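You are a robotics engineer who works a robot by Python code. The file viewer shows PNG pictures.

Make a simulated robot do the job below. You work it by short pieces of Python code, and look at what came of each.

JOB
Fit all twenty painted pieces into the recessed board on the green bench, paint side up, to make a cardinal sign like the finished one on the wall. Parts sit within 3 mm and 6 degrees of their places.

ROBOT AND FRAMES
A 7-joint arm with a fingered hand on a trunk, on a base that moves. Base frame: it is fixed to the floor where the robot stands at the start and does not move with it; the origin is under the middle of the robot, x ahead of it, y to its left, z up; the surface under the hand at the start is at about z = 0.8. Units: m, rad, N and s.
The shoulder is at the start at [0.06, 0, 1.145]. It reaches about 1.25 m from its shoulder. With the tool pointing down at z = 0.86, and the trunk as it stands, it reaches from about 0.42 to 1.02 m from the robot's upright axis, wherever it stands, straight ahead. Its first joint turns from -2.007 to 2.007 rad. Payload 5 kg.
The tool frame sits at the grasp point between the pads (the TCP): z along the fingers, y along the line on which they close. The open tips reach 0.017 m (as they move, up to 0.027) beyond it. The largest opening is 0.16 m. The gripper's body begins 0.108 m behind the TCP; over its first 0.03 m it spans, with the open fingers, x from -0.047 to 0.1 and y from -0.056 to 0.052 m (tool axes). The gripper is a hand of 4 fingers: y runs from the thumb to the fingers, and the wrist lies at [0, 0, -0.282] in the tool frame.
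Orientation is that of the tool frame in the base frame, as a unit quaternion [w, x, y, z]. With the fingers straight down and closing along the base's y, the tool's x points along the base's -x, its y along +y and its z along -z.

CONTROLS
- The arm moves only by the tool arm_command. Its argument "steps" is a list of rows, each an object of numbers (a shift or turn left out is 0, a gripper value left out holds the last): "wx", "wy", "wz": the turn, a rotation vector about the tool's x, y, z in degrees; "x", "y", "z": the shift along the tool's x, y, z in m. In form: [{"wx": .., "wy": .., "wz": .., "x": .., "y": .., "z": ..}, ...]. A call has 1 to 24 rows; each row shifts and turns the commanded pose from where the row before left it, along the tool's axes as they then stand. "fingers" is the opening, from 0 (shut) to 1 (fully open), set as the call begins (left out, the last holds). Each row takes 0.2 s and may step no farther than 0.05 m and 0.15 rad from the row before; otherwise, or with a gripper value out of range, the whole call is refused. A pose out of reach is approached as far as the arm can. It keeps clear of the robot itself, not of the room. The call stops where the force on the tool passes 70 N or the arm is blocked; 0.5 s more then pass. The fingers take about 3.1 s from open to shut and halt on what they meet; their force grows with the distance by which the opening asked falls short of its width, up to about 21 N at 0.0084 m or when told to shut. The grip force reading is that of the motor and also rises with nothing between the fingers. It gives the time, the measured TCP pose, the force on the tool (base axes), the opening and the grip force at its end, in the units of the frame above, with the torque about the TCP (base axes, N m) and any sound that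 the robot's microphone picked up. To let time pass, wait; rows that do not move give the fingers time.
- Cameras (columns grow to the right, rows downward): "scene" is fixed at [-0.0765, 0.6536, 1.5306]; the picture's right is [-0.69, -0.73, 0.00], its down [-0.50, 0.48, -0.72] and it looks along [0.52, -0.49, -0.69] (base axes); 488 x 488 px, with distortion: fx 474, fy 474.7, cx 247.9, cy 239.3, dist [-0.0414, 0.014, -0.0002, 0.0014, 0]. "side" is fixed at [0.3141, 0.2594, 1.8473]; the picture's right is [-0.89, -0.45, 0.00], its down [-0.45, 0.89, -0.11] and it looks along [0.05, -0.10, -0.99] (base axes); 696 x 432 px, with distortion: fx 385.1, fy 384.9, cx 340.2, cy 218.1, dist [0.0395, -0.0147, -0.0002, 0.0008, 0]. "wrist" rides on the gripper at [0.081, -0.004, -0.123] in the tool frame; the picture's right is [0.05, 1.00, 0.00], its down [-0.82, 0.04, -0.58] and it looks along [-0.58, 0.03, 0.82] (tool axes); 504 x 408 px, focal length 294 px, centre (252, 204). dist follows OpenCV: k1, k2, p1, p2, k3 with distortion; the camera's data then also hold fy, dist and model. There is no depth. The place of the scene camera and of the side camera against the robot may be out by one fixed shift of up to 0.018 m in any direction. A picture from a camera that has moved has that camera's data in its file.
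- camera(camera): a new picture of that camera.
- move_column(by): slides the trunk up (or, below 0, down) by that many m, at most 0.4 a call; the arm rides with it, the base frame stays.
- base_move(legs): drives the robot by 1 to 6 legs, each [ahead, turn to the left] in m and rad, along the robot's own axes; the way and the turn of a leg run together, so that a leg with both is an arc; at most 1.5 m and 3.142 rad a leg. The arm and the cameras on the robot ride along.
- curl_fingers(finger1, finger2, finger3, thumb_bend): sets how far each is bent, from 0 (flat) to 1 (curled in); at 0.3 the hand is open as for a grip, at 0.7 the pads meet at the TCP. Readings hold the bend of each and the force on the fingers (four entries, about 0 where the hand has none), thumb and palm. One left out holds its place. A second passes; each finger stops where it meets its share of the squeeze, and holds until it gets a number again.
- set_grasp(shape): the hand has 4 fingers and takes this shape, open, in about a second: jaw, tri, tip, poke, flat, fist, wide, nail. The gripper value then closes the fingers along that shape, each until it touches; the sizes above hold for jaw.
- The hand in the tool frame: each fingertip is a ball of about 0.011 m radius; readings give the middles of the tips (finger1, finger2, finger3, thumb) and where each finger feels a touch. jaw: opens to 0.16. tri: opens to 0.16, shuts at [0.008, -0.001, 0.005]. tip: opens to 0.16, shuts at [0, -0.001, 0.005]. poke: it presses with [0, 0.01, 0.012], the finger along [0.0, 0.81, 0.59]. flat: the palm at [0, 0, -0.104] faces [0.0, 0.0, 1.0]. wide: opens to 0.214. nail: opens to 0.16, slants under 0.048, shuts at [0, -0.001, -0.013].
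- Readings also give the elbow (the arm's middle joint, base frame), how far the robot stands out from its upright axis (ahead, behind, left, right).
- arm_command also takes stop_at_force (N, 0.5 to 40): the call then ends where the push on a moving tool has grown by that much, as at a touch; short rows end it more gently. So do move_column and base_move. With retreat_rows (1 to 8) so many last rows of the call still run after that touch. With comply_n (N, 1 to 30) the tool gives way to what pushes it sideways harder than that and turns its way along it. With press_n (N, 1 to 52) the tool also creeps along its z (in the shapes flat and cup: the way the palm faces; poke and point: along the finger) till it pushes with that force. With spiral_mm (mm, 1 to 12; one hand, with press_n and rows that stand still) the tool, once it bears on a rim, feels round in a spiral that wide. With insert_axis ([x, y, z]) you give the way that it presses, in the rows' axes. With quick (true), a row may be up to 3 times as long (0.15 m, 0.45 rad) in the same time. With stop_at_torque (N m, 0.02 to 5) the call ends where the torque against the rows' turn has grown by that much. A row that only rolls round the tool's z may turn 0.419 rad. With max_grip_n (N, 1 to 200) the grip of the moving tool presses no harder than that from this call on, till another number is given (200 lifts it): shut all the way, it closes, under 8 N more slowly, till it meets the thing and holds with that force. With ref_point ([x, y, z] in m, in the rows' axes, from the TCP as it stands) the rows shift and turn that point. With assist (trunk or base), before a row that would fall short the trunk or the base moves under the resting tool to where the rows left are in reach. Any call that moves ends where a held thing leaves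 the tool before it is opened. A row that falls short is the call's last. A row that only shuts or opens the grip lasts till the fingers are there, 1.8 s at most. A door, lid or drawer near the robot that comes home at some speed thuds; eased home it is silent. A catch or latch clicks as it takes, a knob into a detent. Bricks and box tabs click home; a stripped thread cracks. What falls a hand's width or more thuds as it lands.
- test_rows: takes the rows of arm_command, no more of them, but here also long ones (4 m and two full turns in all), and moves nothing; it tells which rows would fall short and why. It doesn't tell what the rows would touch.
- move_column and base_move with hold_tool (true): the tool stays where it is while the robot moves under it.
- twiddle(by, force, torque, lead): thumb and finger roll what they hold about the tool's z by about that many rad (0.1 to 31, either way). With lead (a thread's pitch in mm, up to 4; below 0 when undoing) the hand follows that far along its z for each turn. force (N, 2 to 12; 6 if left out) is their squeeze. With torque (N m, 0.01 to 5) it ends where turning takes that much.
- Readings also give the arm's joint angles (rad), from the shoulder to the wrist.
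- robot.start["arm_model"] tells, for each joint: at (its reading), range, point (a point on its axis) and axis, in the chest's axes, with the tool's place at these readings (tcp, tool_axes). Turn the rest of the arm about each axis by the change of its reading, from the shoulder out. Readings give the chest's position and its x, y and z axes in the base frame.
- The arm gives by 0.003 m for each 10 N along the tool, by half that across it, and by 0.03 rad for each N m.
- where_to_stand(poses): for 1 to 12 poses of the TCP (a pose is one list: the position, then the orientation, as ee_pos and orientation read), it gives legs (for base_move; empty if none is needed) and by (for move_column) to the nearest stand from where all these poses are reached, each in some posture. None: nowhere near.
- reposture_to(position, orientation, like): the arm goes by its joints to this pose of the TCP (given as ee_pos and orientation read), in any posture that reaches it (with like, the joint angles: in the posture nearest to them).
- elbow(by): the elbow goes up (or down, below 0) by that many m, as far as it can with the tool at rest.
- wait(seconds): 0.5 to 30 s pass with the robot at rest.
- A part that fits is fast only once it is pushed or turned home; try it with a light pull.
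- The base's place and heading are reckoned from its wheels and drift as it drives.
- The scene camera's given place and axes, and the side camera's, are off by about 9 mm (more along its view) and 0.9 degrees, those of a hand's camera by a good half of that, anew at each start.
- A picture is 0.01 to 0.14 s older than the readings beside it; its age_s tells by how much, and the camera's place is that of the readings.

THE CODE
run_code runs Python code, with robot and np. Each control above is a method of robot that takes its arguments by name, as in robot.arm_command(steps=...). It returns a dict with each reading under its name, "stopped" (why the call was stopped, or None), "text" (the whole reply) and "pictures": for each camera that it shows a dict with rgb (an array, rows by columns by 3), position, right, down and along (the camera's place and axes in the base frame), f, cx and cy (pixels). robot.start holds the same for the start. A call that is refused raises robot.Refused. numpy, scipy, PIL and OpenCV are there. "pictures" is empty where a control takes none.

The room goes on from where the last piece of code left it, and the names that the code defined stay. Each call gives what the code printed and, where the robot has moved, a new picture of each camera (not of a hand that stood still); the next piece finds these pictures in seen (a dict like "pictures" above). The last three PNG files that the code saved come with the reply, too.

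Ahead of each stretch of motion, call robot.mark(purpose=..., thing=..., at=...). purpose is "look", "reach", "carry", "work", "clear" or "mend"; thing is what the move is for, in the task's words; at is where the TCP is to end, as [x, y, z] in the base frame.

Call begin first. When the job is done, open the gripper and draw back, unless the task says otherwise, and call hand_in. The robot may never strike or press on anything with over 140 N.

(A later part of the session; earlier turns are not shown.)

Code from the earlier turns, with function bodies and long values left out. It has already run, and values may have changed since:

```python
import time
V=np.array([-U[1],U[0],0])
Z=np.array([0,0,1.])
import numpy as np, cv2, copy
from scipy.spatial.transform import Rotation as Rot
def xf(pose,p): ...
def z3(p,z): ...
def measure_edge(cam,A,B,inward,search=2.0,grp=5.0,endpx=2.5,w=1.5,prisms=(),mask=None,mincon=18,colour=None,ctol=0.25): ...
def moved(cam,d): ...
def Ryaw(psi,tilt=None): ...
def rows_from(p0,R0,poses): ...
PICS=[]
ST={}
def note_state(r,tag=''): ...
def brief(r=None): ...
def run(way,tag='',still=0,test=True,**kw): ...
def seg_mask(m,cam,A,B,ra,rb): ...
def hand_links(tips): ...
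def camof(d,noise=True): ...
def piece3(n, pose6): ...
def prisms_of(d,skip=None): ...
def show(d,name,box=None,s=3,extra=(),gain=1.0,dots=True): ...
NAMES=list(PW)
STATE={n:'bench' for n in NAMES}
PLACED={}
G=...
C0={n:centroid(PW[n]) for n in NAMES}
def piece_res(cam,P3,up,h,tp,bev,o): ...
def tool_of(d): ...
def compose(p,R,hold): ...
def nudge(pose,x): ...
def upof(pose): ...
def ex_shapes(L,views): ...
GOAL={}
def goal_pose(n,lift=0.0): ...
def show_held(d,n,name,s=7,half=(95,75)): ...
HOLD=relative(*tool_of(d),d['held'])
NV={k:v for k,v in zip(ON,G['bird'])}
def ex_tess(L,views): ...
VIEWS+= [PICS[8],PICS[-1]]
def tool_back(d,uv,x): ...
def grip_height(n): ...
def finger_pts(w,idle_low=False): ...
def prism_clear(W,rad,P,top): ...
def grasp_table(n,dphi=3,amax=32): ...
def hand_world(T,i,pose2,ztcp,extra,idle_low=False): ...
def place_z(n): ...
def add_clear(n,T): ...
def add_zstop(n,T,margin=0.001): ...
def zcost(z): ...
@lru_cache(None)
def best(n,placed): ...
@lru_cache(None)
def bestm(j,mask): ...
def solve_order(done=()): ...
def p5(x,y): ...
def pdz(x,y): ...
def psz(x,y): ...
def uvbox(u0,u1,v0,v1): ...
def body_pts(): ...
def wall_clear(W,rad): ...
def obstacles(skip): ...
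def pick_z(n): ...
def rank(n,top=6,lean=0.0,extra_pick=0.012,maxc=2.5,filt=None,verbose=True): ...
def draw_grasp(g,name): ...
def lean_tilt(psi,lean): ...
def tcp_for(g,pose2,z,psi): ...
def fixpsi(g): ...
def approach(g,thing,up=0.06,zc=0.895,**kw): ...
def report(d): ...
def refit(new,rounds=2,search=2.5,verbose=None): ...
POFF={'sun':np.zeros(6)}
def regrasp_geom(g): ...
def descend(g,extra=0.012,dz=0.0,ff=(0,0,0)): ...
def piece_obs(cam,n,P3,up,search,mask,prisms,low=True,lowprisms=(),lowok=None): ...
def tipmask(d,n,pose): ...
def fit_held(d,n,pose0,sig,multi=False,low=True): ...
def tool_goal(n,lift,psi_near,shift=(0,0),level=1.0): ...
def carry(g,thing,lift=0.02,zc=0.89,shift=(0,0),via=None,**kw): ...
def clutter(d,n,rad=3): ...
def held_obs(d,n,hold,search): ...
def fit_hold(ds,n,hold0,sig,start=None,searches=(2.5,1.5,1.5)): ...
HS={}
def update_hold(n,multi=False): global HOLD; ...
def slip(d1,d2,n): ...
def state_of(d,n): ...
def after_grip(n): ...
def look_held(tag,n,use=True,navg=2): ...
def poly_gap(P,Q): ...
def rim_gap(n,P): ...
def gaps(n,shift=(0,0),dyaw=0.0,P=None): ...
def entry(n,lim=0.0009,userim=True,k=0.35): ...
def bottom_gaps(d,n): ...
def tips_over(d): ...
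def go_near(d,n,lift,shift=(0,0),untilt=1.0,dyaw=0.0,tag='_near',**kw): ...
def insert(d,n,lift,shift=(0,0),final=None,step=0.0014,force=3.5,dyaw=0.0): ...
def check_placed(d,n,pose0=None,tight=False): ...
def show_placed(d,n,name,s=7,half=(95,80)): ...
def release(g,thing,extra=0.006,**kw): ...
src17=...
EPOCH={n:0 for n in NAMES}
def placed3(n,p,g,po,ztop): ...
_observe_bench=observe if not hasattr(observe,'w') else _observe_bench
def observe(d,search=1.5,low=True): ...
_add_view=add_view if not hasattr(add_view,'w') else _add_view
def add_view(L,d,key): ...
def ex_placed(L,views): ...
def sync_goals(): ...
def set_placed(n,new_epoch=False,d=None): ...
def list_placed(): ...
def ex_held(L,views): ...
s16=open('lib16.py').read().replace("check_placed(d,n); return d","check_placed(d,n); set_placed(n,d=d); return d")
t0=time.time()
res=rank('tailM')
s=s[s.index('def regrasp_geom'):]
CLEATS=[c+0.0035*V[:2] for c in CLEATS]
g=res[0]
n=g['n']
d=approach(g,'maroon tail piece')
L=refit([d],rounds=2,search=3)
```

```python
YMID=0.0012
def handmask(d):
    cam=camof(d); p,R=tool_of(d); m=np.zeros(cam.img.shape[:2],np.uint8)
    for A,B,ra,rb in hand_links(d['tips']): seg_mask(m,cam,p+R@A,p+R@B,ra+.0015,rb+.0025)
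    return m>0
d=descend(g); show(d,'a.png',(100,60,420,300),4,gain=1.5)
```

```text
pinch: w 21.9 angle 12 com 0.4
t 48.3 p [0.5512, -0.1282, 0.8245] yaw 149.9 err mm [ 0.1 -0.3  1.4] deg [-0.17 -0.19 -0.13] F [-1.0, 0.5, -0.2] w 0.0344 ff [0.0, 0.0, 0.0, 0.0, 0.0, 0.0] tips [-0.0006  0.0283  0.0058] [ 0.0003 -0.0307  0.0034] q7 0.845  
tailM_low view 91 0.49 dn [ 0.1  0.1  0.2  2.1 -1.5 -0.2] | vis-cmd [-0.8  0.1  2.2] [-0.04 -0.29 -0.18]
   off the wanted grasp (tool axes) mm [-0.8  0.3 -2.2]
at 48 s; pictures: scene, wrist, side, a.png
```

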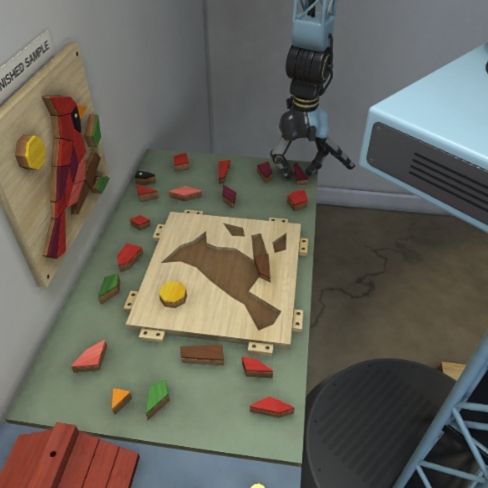

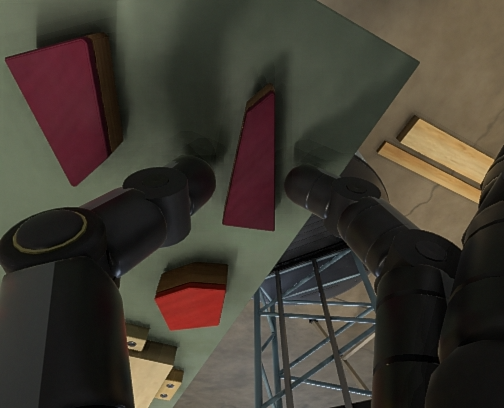

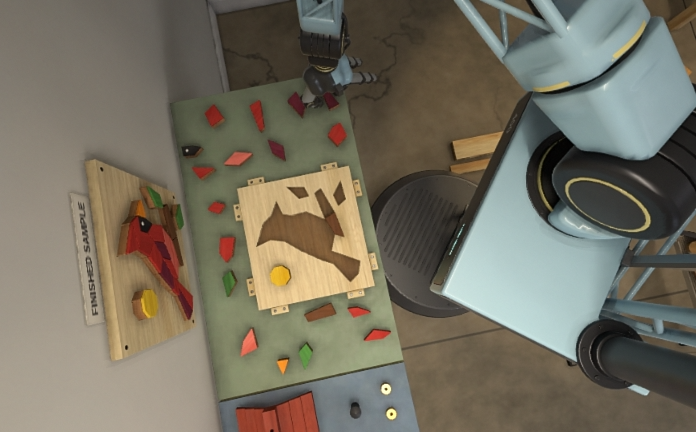

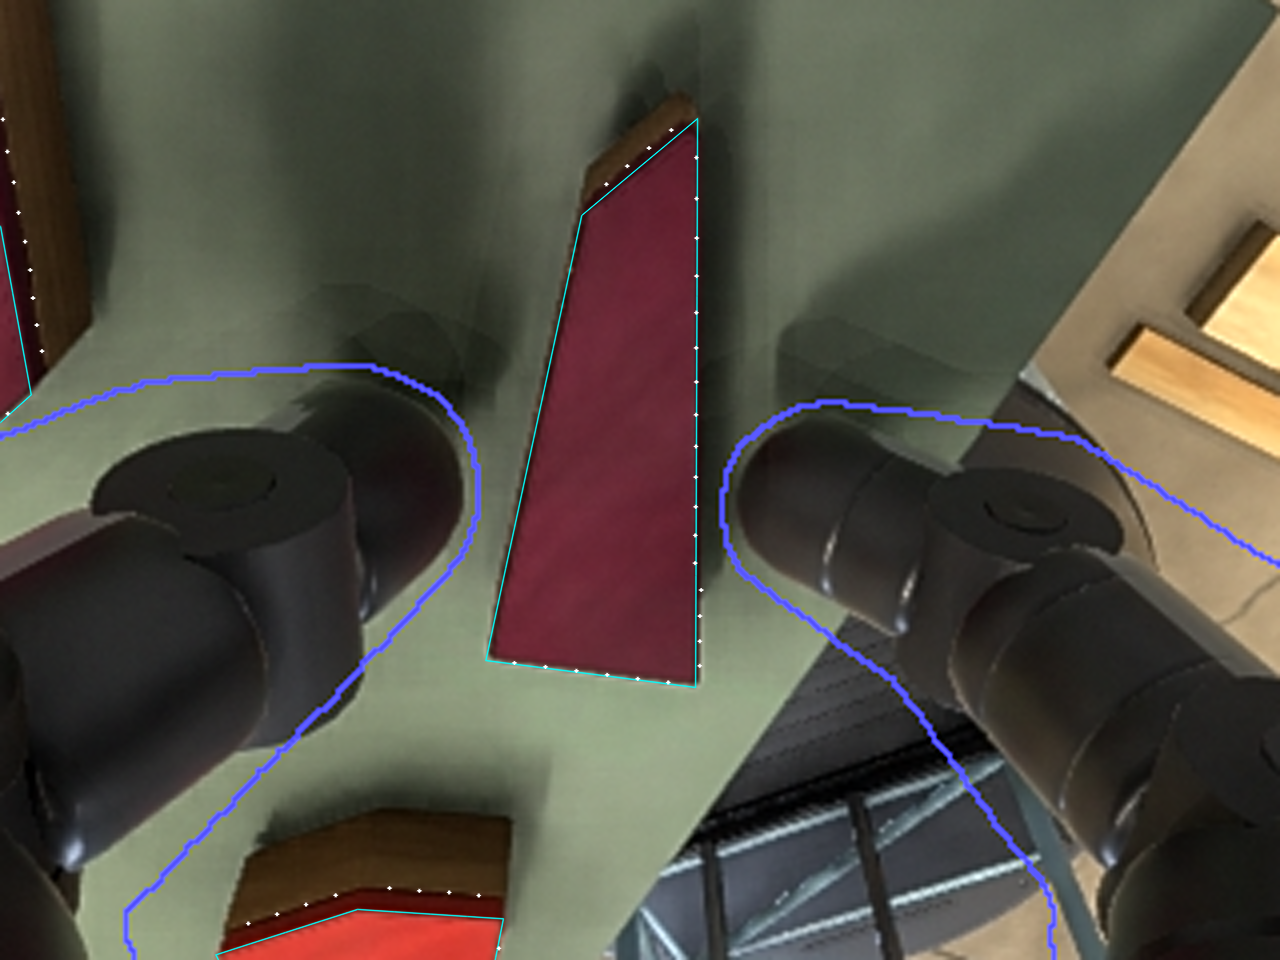

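```python
YMID=0.0004
def close(g,d=None,force=8,gain=0.85):
    n=g['n']; d=PICS[-1] if d is None else d; regrasp_geom(g); p=tcp_for(g,np.r_[C0[n],0],pick_z(n)+g.get('dz',0),g['psi0']); pv,R=tool_of(d); e=p-pv
    print('   correction (tool axes)',np.round(R.T@e*1000,1)); way=[]
    if np.linalg.norm(e)>0.0005: way=[(ST['cp']+gain*e,ST['psi'],ST['tilt'])]
    if np.linalg.norm(e)>0.0015:
        r=run(way,n+' trim'); brief(); way=[]
    rows=rows_from(ST['cp'],ST['cR'],[(p_,Ryaw(a,t)) for p_,a,t in way])+[dict(x=0.0)]
    r=robot.arm_command(steps=rows,fingers=0.0,max_grip_n=force)
    if way: ST['cp']=way[-1][0]
    note_state(r,n+' close'); brief(); print('   bend',r['bend'])
    if min(r['finger forces'][1],r['finger forces'][4])<2:
        r=robot.arm_command(steps=[dict(x=0.0)]*3); note_state(r,n+' close2'); brief()
    return after_grip(n)
L=refit([d],rounds=1)
d=close(g); show_held(d,n,'a.png',s=7,half=(80,90))
```

```text
he [ 0.0004  0.0038  0.0037  0.0035  0.0028 -0.0011] [0.0003 0.0003 0.0003 0.0007 0.0009 0.0009]
zt [0.8009] zb [0.8175] dep [0.0074] tp [0.0046] bias [0.0891]
tailM_low [ 0.  -0.   0.2  1.3 -0.9  0. ] 107 0.39
gaps [0.0007] [0.] worst shape [(0.8, 'branchR'), (0.8, 'wingD'), (0.9, 'tailM'), (1.0, 'branchL')]
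pinch: w 21.8 angle 12 com 0.4
   correction (tool axes) [0.7 0.5 2. ]
t 48.8 p [0.5517, -0.1275, 0.8213] yaw 149.9 err mm [ 0.3  1.  -0.1] deg [-0.03 -0.11 -0.13] F [-0.3, -0.3, -0.3] w 0.0344 ff [0.0, 0.0, 0.1, 0.0, 0.1, 0.1] tips [-0.0006  0.0283  0.0058] [ 0.0003 -0.0307  0.0034] q7 0.845  
t 50.3 p [0.5517, -0.1275, 0.8214] yaw 149.9 err mm [ 0.3  1.  -0. ] deg [-0.17 -0.19 -0.13] F [-0.8, -0.1, -0.3] w 0.021 ff [0.0, 5.2, 0.2, 0.0, 5.2, 0.0] tips [0.0005 0.0193 0.0063] [ 0.0007 -0.0209  0.0028] q7 0.845  
    touch [None, [-0.0004, 0.0118, 0.0053], None, [-0.0019, -0.0107, 0.0047]]
   bend [0.12, 0.66, 0.11, 0.65]
tailM_grip view 63 0.32 dn [-1.  -0.1 -0.4  0.4 -2.  -1.9] | vis-cmd [-0.4  0.1  1.7] [-0.08 -0.22 -0.16]
   hold: n [25] med [0.31] shift [-0.3 -0.3 -0.3] turn [ 0.3 -0.5 -0.8] sig [0.2 0.1 0.4] [0.5 0.5 0.1]
at 50 s; pictures: scene, wrist, side, a.png
```

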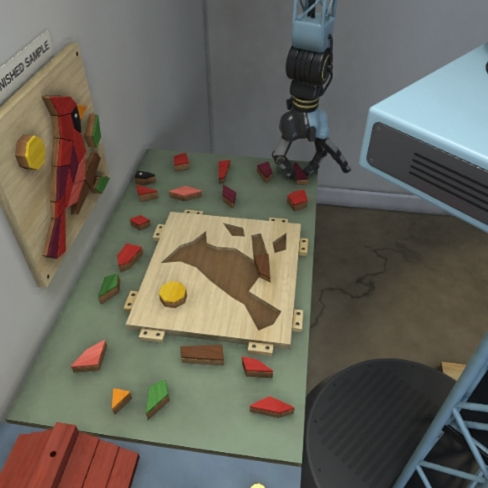

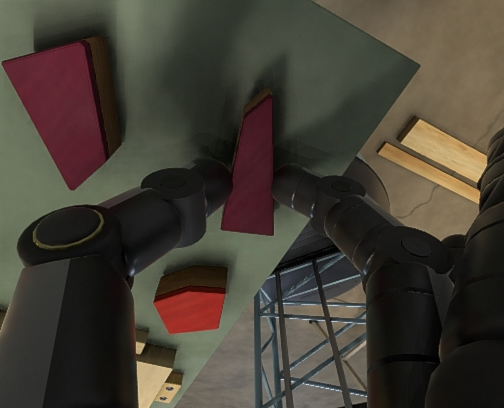

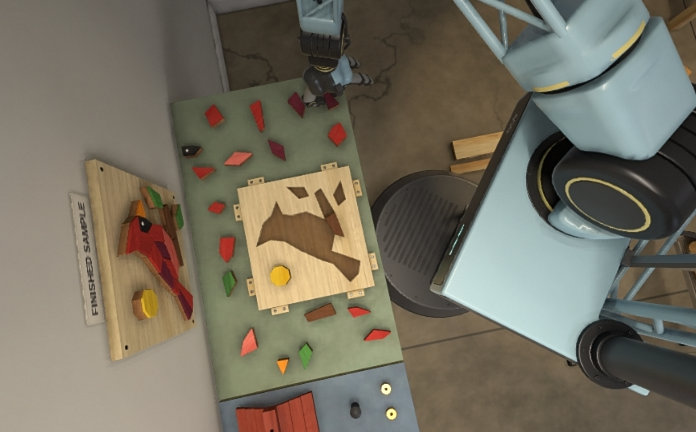

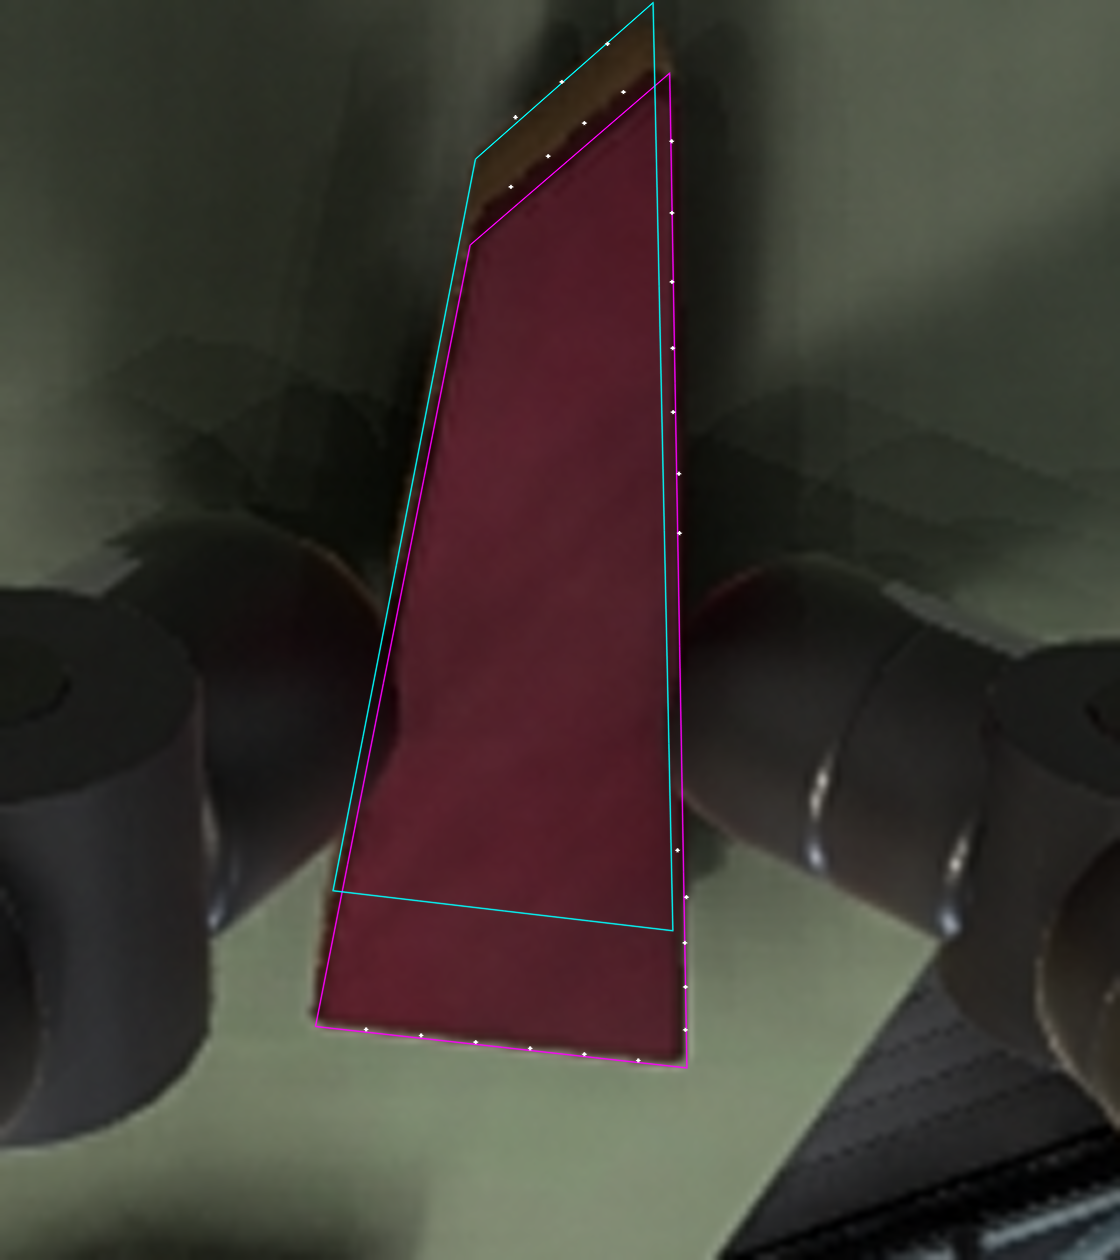

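```python
sh=entry(n)
d=carry(g,'maroon tail piece',lift=0.02,shift=sh)
L=refit([d],rounds=1); update_hold(n); state_of(d,n); show(d,'a.png'); show_held(d,n,'b.png',s=7,half=(80,95))
```

```text
entry shift [ 0.5 -0.9] {'rim': 1.33} at goal {'rim': 0.69}
t 55.0 p [0.3021, 0.2678, 0.8509] yaw 168.6 err mm [ 0.1 -1.6 -1.1] deg [ 0.44 -0.02  0.26] F [-0.1, -0.2, 0.2] w 0.0199 ff [0.0, 6.0, 0.0, 0.0, 5.9, 0.0] tips [0.0005 0.0193 0.0063] [ 0.0006 -0.0215  0.004 ] q7 1.299  
    touch [None, [-0.0015, 0.0122, 0.0059], None, [-0.0015, -0.0117, 0.0045]]
   bend [0.25, 0.65, 0.28, 0.65]
tailM_hover view 95 0.57 dn [ 0.5 -0.8  0.8 -0.7  1.1  0.1] | vis-cmd [ 0.5 -2.9 -0.7] [0.34 0.03 0.21]
   last picture alone: n [24] med [0.52] shift [ 0.2   0.01 -0.04] turn [ 0.2  0.3 -0. ]
   hold: n [25, 24] med [0.9, 0.71] shift [-0.3 -0.3 -0.3] turn [ 0.8 -0.2 -0.9] sig [0.1 0.  0.4] [0.4 0.4 0.1]
   OFF mm [ 1.21 -3.51] yaw 0.23 tilt [ 0.8 -0.4] height 19.2 | view sig [0.07 0.09 0.06]
he [ 0.0005  0.0038  0.0036  0.0035  0.003  -0.001 ] [0.0002 0.0002 0.0003 0.0007 0.0008 0.0009]
zt [0.8009] zb [0.8175] dep [0.0074] tp [0.0046] bias [0.0843]
tailM_hover [ 0.4 -0.6  0.8 -0.7  0.2  0.3] 103 0.25
gaps [0.0007] [0.] worst shape [(0.8, 'branchR'), (0.8, 'wingD'), (0.9, 'tailM'), (1.0, 'branchL')]
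   hold: n [24, 23] med [0.79, 0.72] shift [-0.2 -0.1 -0.3] turn [ 0.9 -0.2 -0.8] sig [0.1 0.  0.4] [0.4 0.4 0.1]
   OFF mm [ 1.18 -3.53] yaw 0.14 tilt [ 0.9 -0.4] height 19.3 | view sig [0.07 0.09 0.06]
at 55 s; pictures: scene, wrist, side, a.png, b.png
```

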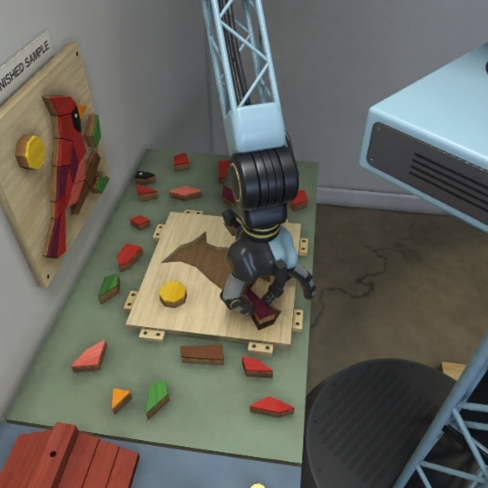

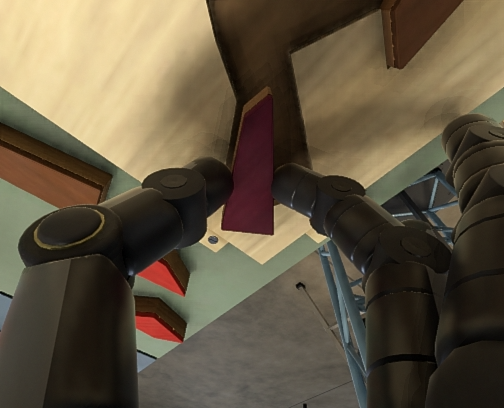

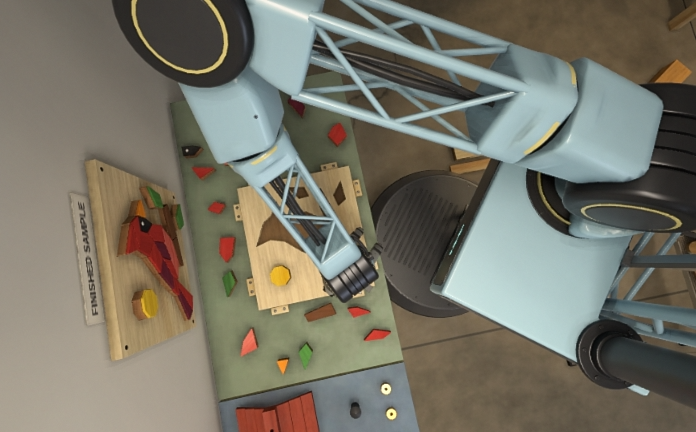

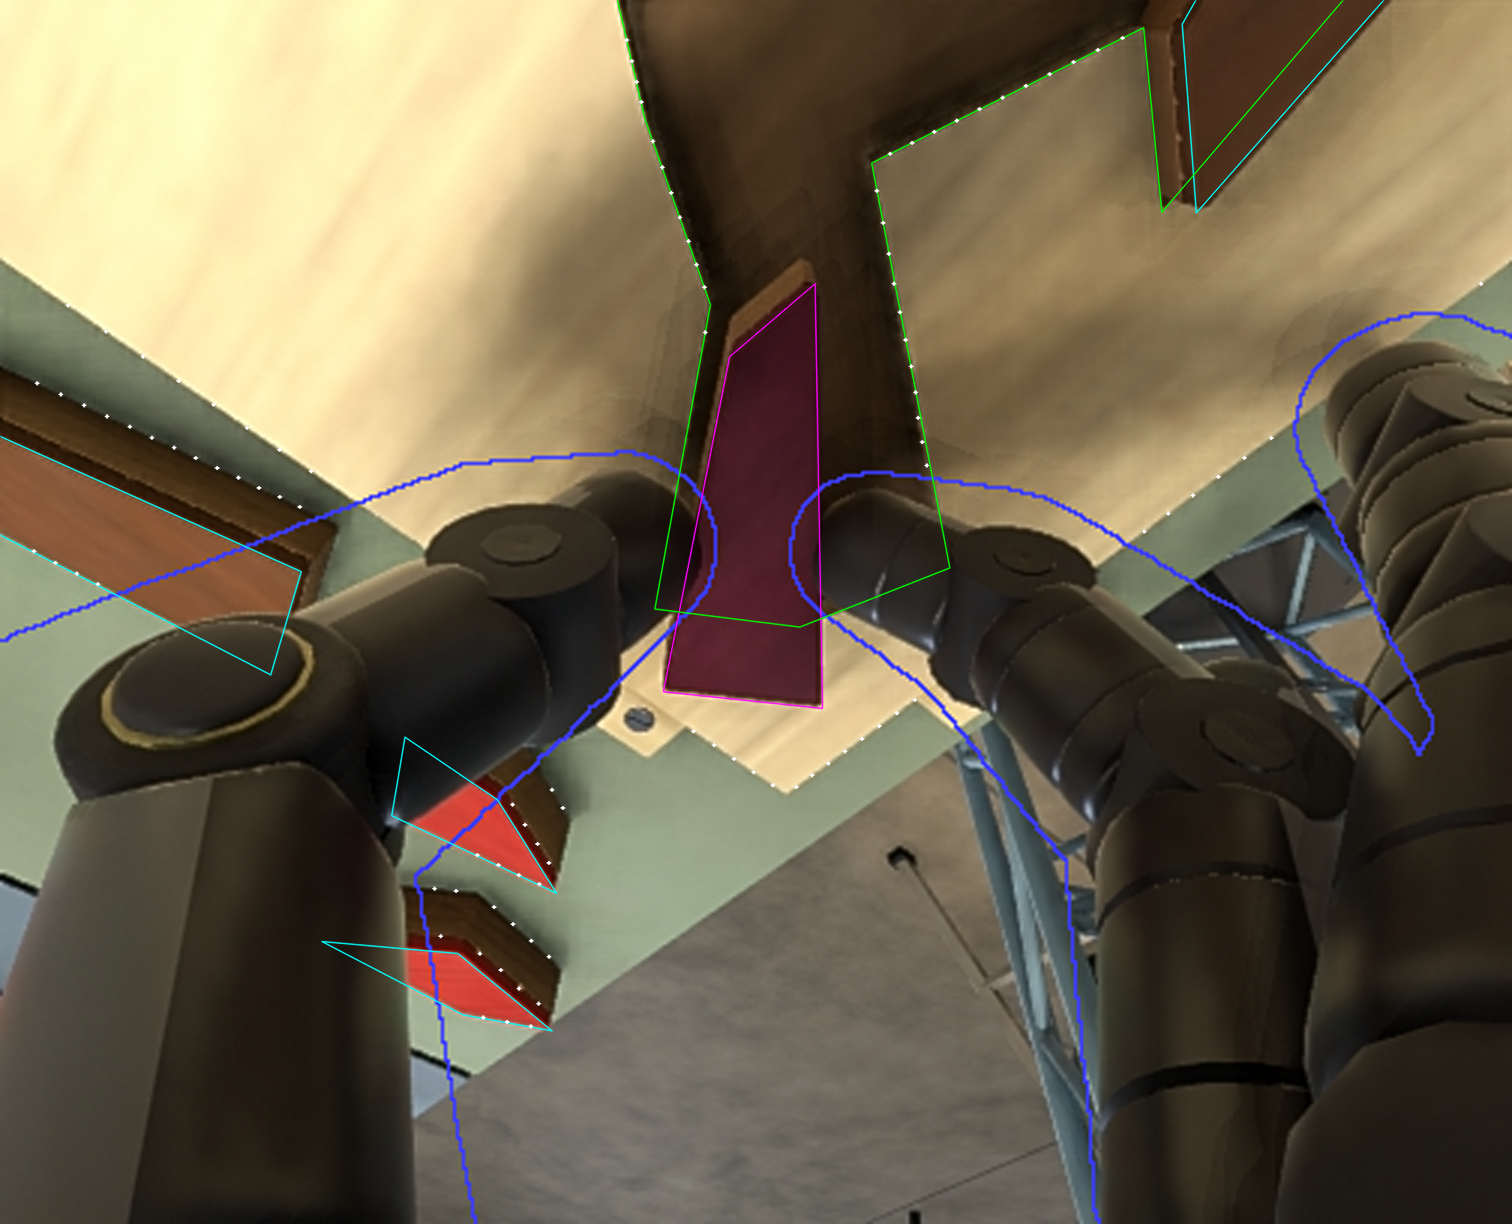

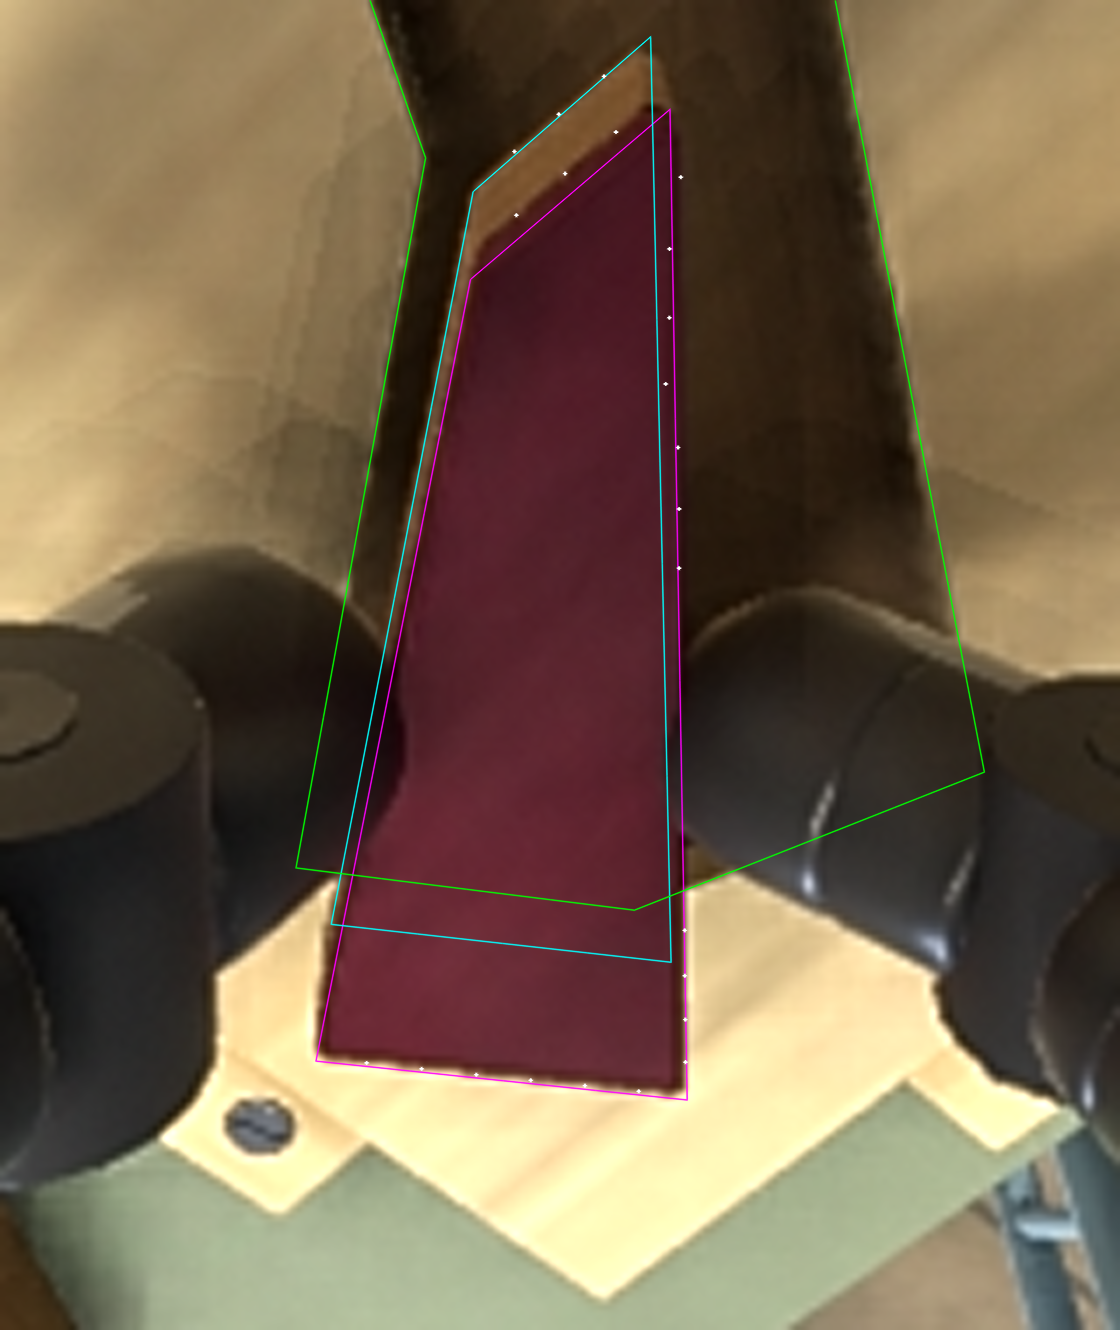

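```python
def edgepos(d,n,hold,i,gam,lev=0):
    cam=copy.copy(camof(d)); cam.img=255*(np.clip(cam.img,0,255)/255)**gam; pose=compose(*tool_of(d),hold); P=piece3(n,pose)-upof(pose)*(G['h'+n+'_'][0] if lev else 0); A,B=P[i],P[(i+1)%len(P)]
    out=measure_edge(cam,A,B,(P.mean(0)-A) if not lev else upof(pose),search=2,grp=8,endpx=4,mincon=2)
    return np.round([(uv-cam.proj(A+t*(B-A)))@nn for t,uv,nn,con in out],2)
for gam in (1,1.5,2.2):
    print('gamma',gam)
    for i in range(4):
        print(i,[edgepos(x,'tailM',HOLD,i,gam) for x in HS['views']])
```

```text
gamma 1
0 [array([-0.16, -0.04, -0.01,  0.36, -0.84,  0.44, -0.19,  0.01,  0.21,  0.3 , -0.39, -0.3 , -0.22, -0.07,  0.07]), array([-0.14, -0.07, -0.03,  0.08,  0.33,  0.62, -1.73, -0.21,  0.03,  0.16,  0.31,  0.32, -1.28,  1.33,  1.22,  1.38])]
1 [array([-0.76, -0.63, -0.61, -0.39]), array([], dtype=float64)]
2 [array([-1.34, -0.98, -0.72, -0.7 , -1.64,  1.34,  1.66,  1.25]), array([ 0.36,  0.59, -1.08,  1.38,  1.64,  1.06])]
3 [array([-0.27, -0.25, -0.11, -0.02, -0.  ,  0.07]), array([-0.52, -0.49, -0.45, -0.48, -0.52, -0.52])]
gamma 1.5
0 [array([-0.15, -0.04,  0.02,  0.39, -0.9 , -0.73, -0.22, -0.04,  0.14,  0.17, -0.45, -0.36, -0.25, -0.08,  0.06]), array([-0.09, -0.03,  0.01,  0.12,  0.31,  0.58, -0.23,  0.01,  0.15,  0.29,  0.27, -1.24, -0.7 , -0.45,  1.4 ])]
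1 [array([-0.79, -0.66, -0.64, -0.44]), array([], dtype=float64)]
2 [array([-1.35, -1.01, -0.98, -0.74, -0.76, -1.69,  1.47,  1.73,  1.28]), array([ 0.37,  0.59, -1.09,  1.59,  1.74,  1.11])]
3 [array([-0.21, -0.2 , -0.07,  0.03,  0.05,  0.12]), array([-0.47, -0.43, -0.39, -0.41, -0.47, -0.46])]
gamma 2.2
0 [array([-0.16, -0.04,  0.04,  0.41, -0.97, -0.92, -0.3 , -0.13,  0.02, -0.05, -0.57, -0.46, -0.3 , -0.12,  0.03]), array([-0.04,  0.01,  0.03,  0.14,  0.29,  0.54, -0.28, -0.01,  0.13,  0.26,  0.22, -1.23, -0.74, -0.49, -0.3 ])]
1 [array([-0.84, -0.71, -0.7 , -0.51]), array([], dtype=float64)]
2 [array([-1.37, -1.06, -1.05, -1.02, -0.78, -0.86, -1.79,  1.82,  1.32]), array([ 0.59, -1.11,  1.83,  1.15])]
3 [array([-0.16, -0.16, -0.02,  0.08,  0.1 ,  0.18]), array([-0.41, -0.37, -0.34, -0.33, -0.41, -0.42])]
at 55 s; pictures: none, as the robot has not moved
```

```python
sh=np.array([0.0002,-0.0004])
d=go_near(PICS[-1],n,0.0095,sh,untilt=0.5); show_held(d,n,'a.png',s=7,half=(80,95))
```

```text
t 56.1 p [0.3002, 0.2701, 0.8425] yaw 168.6 err mm [-1.  -2.6  0.4] deg [ 0.18 -0.27  0.4 ] F [-0.3, 1.0, 0.1] w 0.0199 ff [0.0, 6.0, 0.0, 0.0, 5.8, 0.0] tips [0.0005 0.0193 0.0063] [ 0.0006 -0.0215  0.004 ] q7 1.297  
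    touch [None, [-0.0018, 0.0118, 0.0061], None, [-0.0028, -0.0116, 0.0043]]
tailM_near view 89 0.51 dn [-0.  -0.1 -0.9 -1.9  0.9 -1.4] | vis-cmd [-0.3 -1.8  0.2] [ 0.1  -0.16  0.34]
   last picture alone: n [23] med [0.24] shift [ 0.2   0.04 -0.07] turn [ 0.1 -0.1  0.1]
   hold: n [24, 22, 23] med [1.0, 0.4, 0.48] shift [-0.1 -0.1 -0.3] turn [ 1.1 -0.1 -0.8] sig [0.1 0.  0.3] [0.3 0.4 0.1]
   OFF mm [-0.37  0.37] yaw 0.10 tilt [ 0.4 -0.5] height 10.3 | view sig [0.07 0.08 0.06]
   gaps of the bottom {'rim': 0.37}
   tips over the board (finger, thumb) [6.9, 6.9]
at 56 s; pictures: scene, wrist, side, a.png
```

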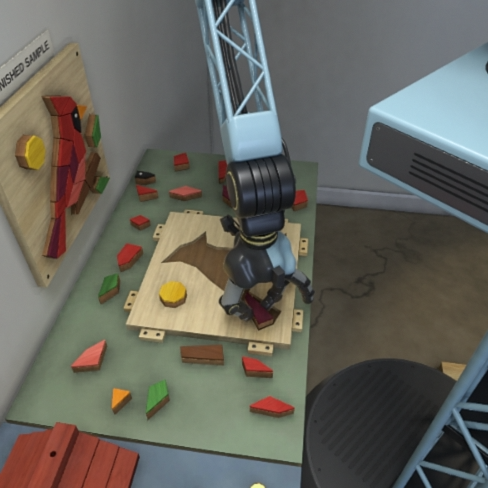

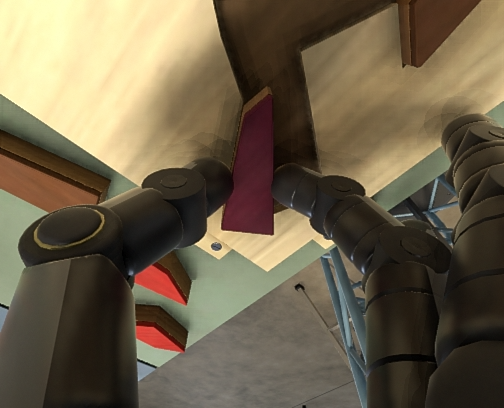

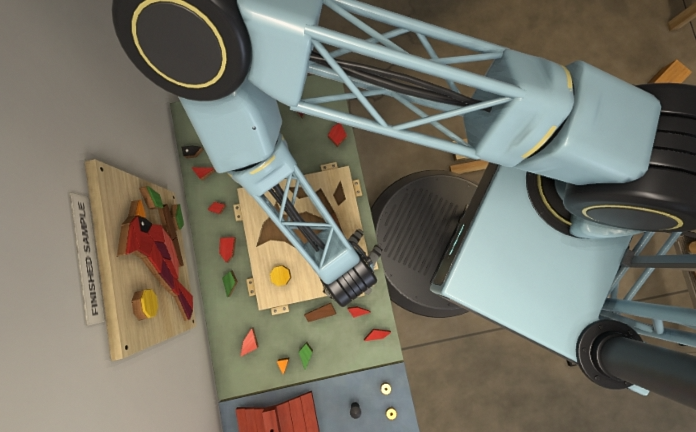

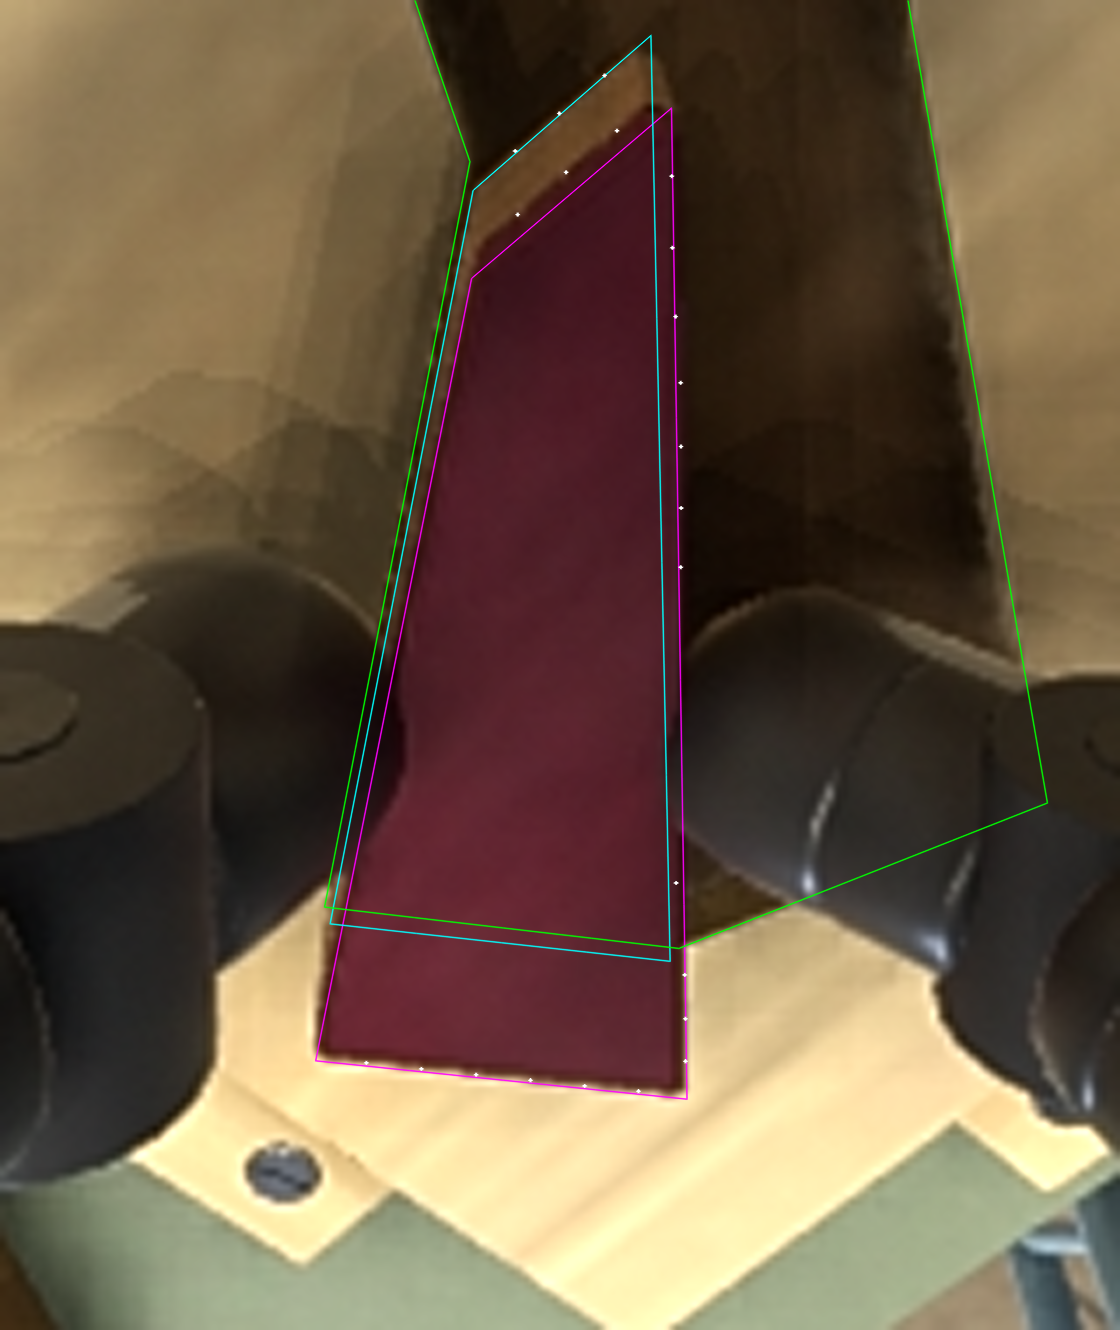

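```python
d=insert(PICS[-1],n,0.0042,(0.0003,-0.0002),final=(0.0001,0.0)); show_held(d,n,'a.png',s=7,half=(80,95))
```

```text
t 57.9 p [0.3007, 0.2711, 0.8379] yaw 168.1 err mm [-0.9 -1.3  1.9] deg [ 0.19 -0.16 -0.07] F [0.1, -0.3, 0.6] w 0.02 ff [0.0, 6.6, 0.1, 0.1, 5.8, 0.0] tips [0.0005 0.0193 0.0063] [ 0.0006 -0.0215  0.004 ] q7 1.302  
    touch [None, [-0.0019, 0.0117, 0.0062], None, [-0.002, -0.0112, 0.0039]]
   mean force [-0.36, -0.63, -0.05]
tailM_in view 91 0.57 dn [ 0.5 -0.4 -0.1 -1.7  1.9 -2.7] | vis-cmd [ 0.1 -1.5  0.9] [ 0.11 -0.14 -0.02]
   last picture alone: n [20] med [0.49] shift [ 0.19  0.06 -0.15] turn [-0.  -1.1 -0.4]
   OFF mm [0.5  0.25] yaw -0.36 tilt [ 0.4 -0.4] height 5.0 | view sig [0.07 0.08 0.06]
   gaps of the bottom {'rim': 0.18}
   tips over the board (finger, thumb) [1.6, 1.6]
at 58 s; pictures: scene, wrist, side, a.png
```

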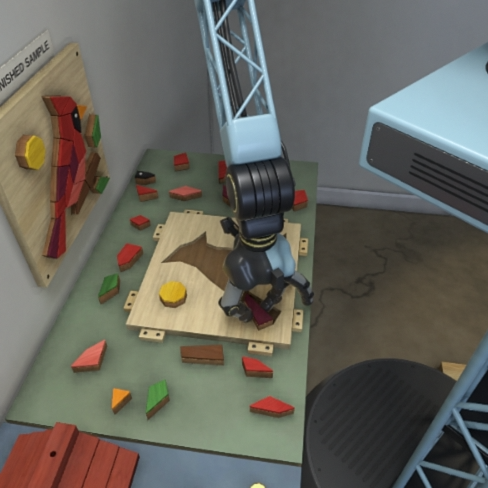

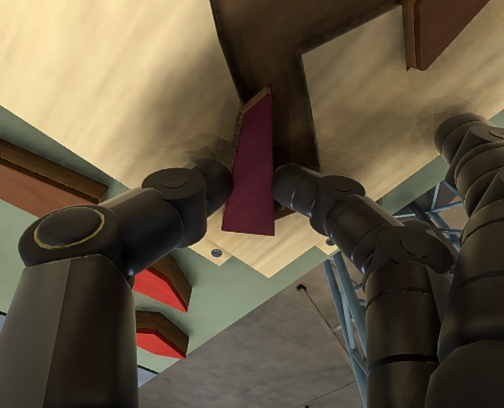

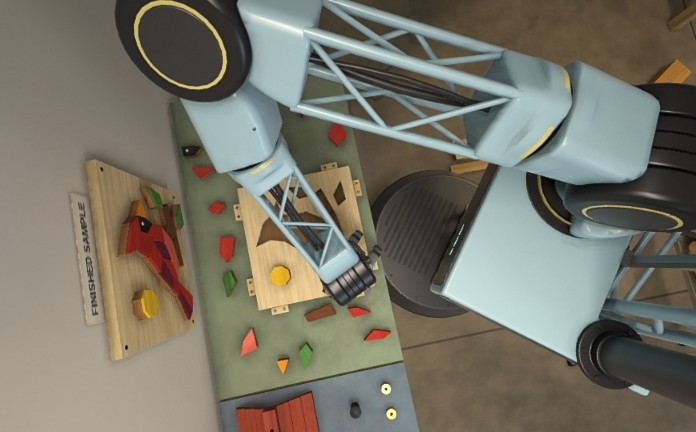

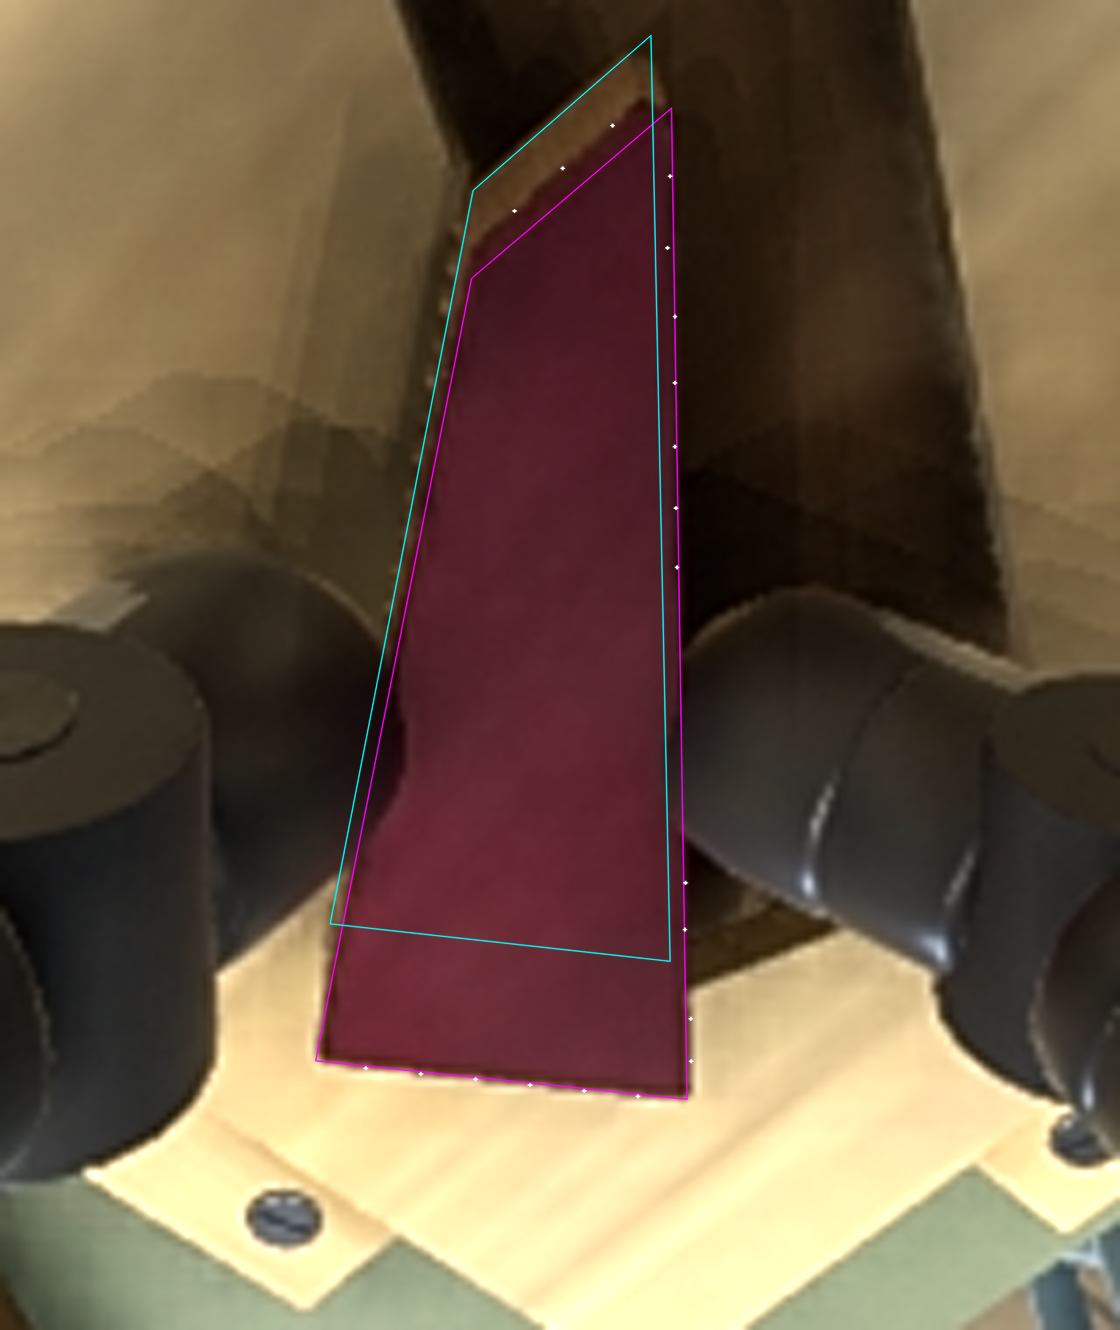

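```python
d=release(g,'maroon tail piece'); show_placed(d,n,'a.png',half=(95,95))
L=refit([d],rounds=1); list_placed()
res=rank('tailR'); draw_grasp(res[0],'b.png')
```

```text
open to 0.028
t 59.4 p [0.3008, 0.2713, 0.838] yaw 168.1 err mm [-0.8 -1.1  2. ] deg [ 0.19 -0.16 -0.07] F [-0.6, -0.2, -0.2] w 0.0282 ff [0.0, 0.0, 0.0, 0.0, 0.0, 0.1] tips [0.0003 0.0237 0.0064] [ 0.0006 -0.0261  0.004 ] q7 1.302  
   bend [0.05, 0.63, 0.06, 0.63]
tailM_free view 88 0.36 dn [ 0.5 -0.1 -0.3 -0.7  1.6 -1.8] | vis-cmd [ 0.3 -1.3  1.2] [ 0.08 -0.2  -0.1 ]
   free fit: n 26 med 0.65 off [-0.3   0.54] yaw 0.06 tilt [0.1 0.7] height 0.6 sig [0.5 0.1 1.4] [0.8 1.5 0.1]
   flat fit: n 24 med 0.71 off [-0.84  0.54] yaw 0.07 sig [0.06 0.03]
   gaps {'rim': -0.13}
he [ 0.0005  0.0038  0.0036  0.0034  0.0031 -0.0011] [0.0002 0.0002 0.0003 0.0007 0.0008 0.0009]
zt [0.8009] zb [0.8175] dep [0.0073] tp [0.0046] bias [0.0766]
tailM_free [ 0.3 -0.1 -0.2 -0.9  1.6 -1.7] 130 0.25
gaps [0.0007] [0.] worst shape [(0.8, 'wingM'), (0.9, 'tailM'), (0.9, 'wingD'), (1.0, 'branchL')]
   branchL [ 0.22 -0.02] -0.19 {'rim': 0.7}
   tailM [-0.83  0.59] 0.13 {'rim': -0.2}
   sun [0.89 0.36] -0.7 {'rim': -0.3}
6.02 psi -123 -> 106 a 19 com 4 w 72.4 vd 5 3 zs 3.7 {'pick_wall': 124, 'pick': 4, 'pick_hi': 55, 'pick_lo': 44, 'place_wall': 263, 'place_hi': 43, 'place_lo': 16}
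6.96 psi -126 -> 103 a 23 com 1 w 72.6 vd 10 2 zs 3.7 {'pick_wall': 125, 'pick': 4, 'pick_hi': 63, 'pick_lo': 52, 'place_wall': 263, 'place_hi': 41, 'place_lo': 15}
6.98 psi -123 -> 106 a 19 com 5 w 72.6 vd 4 4 zs 3.7 {'pick_wall': 123, 'pick': 4, 'pick_hi': 55, 'pick_lo': 43, 'place_wall': 263, 'place_hi': 42, 'place_lo': 16}
7.75 psi -126 -> 103 a 23 com 2 w 72.8 vd 9 3 zs 3.7 {'pick_wall': 124, 'pick': 4, 'pick_hi': 62, 'pick_lo': 51, 'place_wall': 264, 'place_hi': 41, 'place_lo': 15}
7.96 psi -123 -> 106 a 19 com 6 w 72.9 vd 3 5 zs 3.7 {'pick_wall': 122, 'pick': 3, 'pick_hi': 54, 'pick_lo': 42, 'place_wall': 263, 'place_hi': 42, 'place_lo': 15}
8.55 psi -126 -> 103 a 23 com 3 w 73.1 vd 8 4 zs 3.7 {'pick_wall': 123, 'pick': 3, 'pick_hi': 62, 'pick_lo': 50, 'place_wall': 264, 'place_hi': 41, 'place_lo': 15}
at 59 s; pictures: scene, wrist, side, a.png, b.png
```

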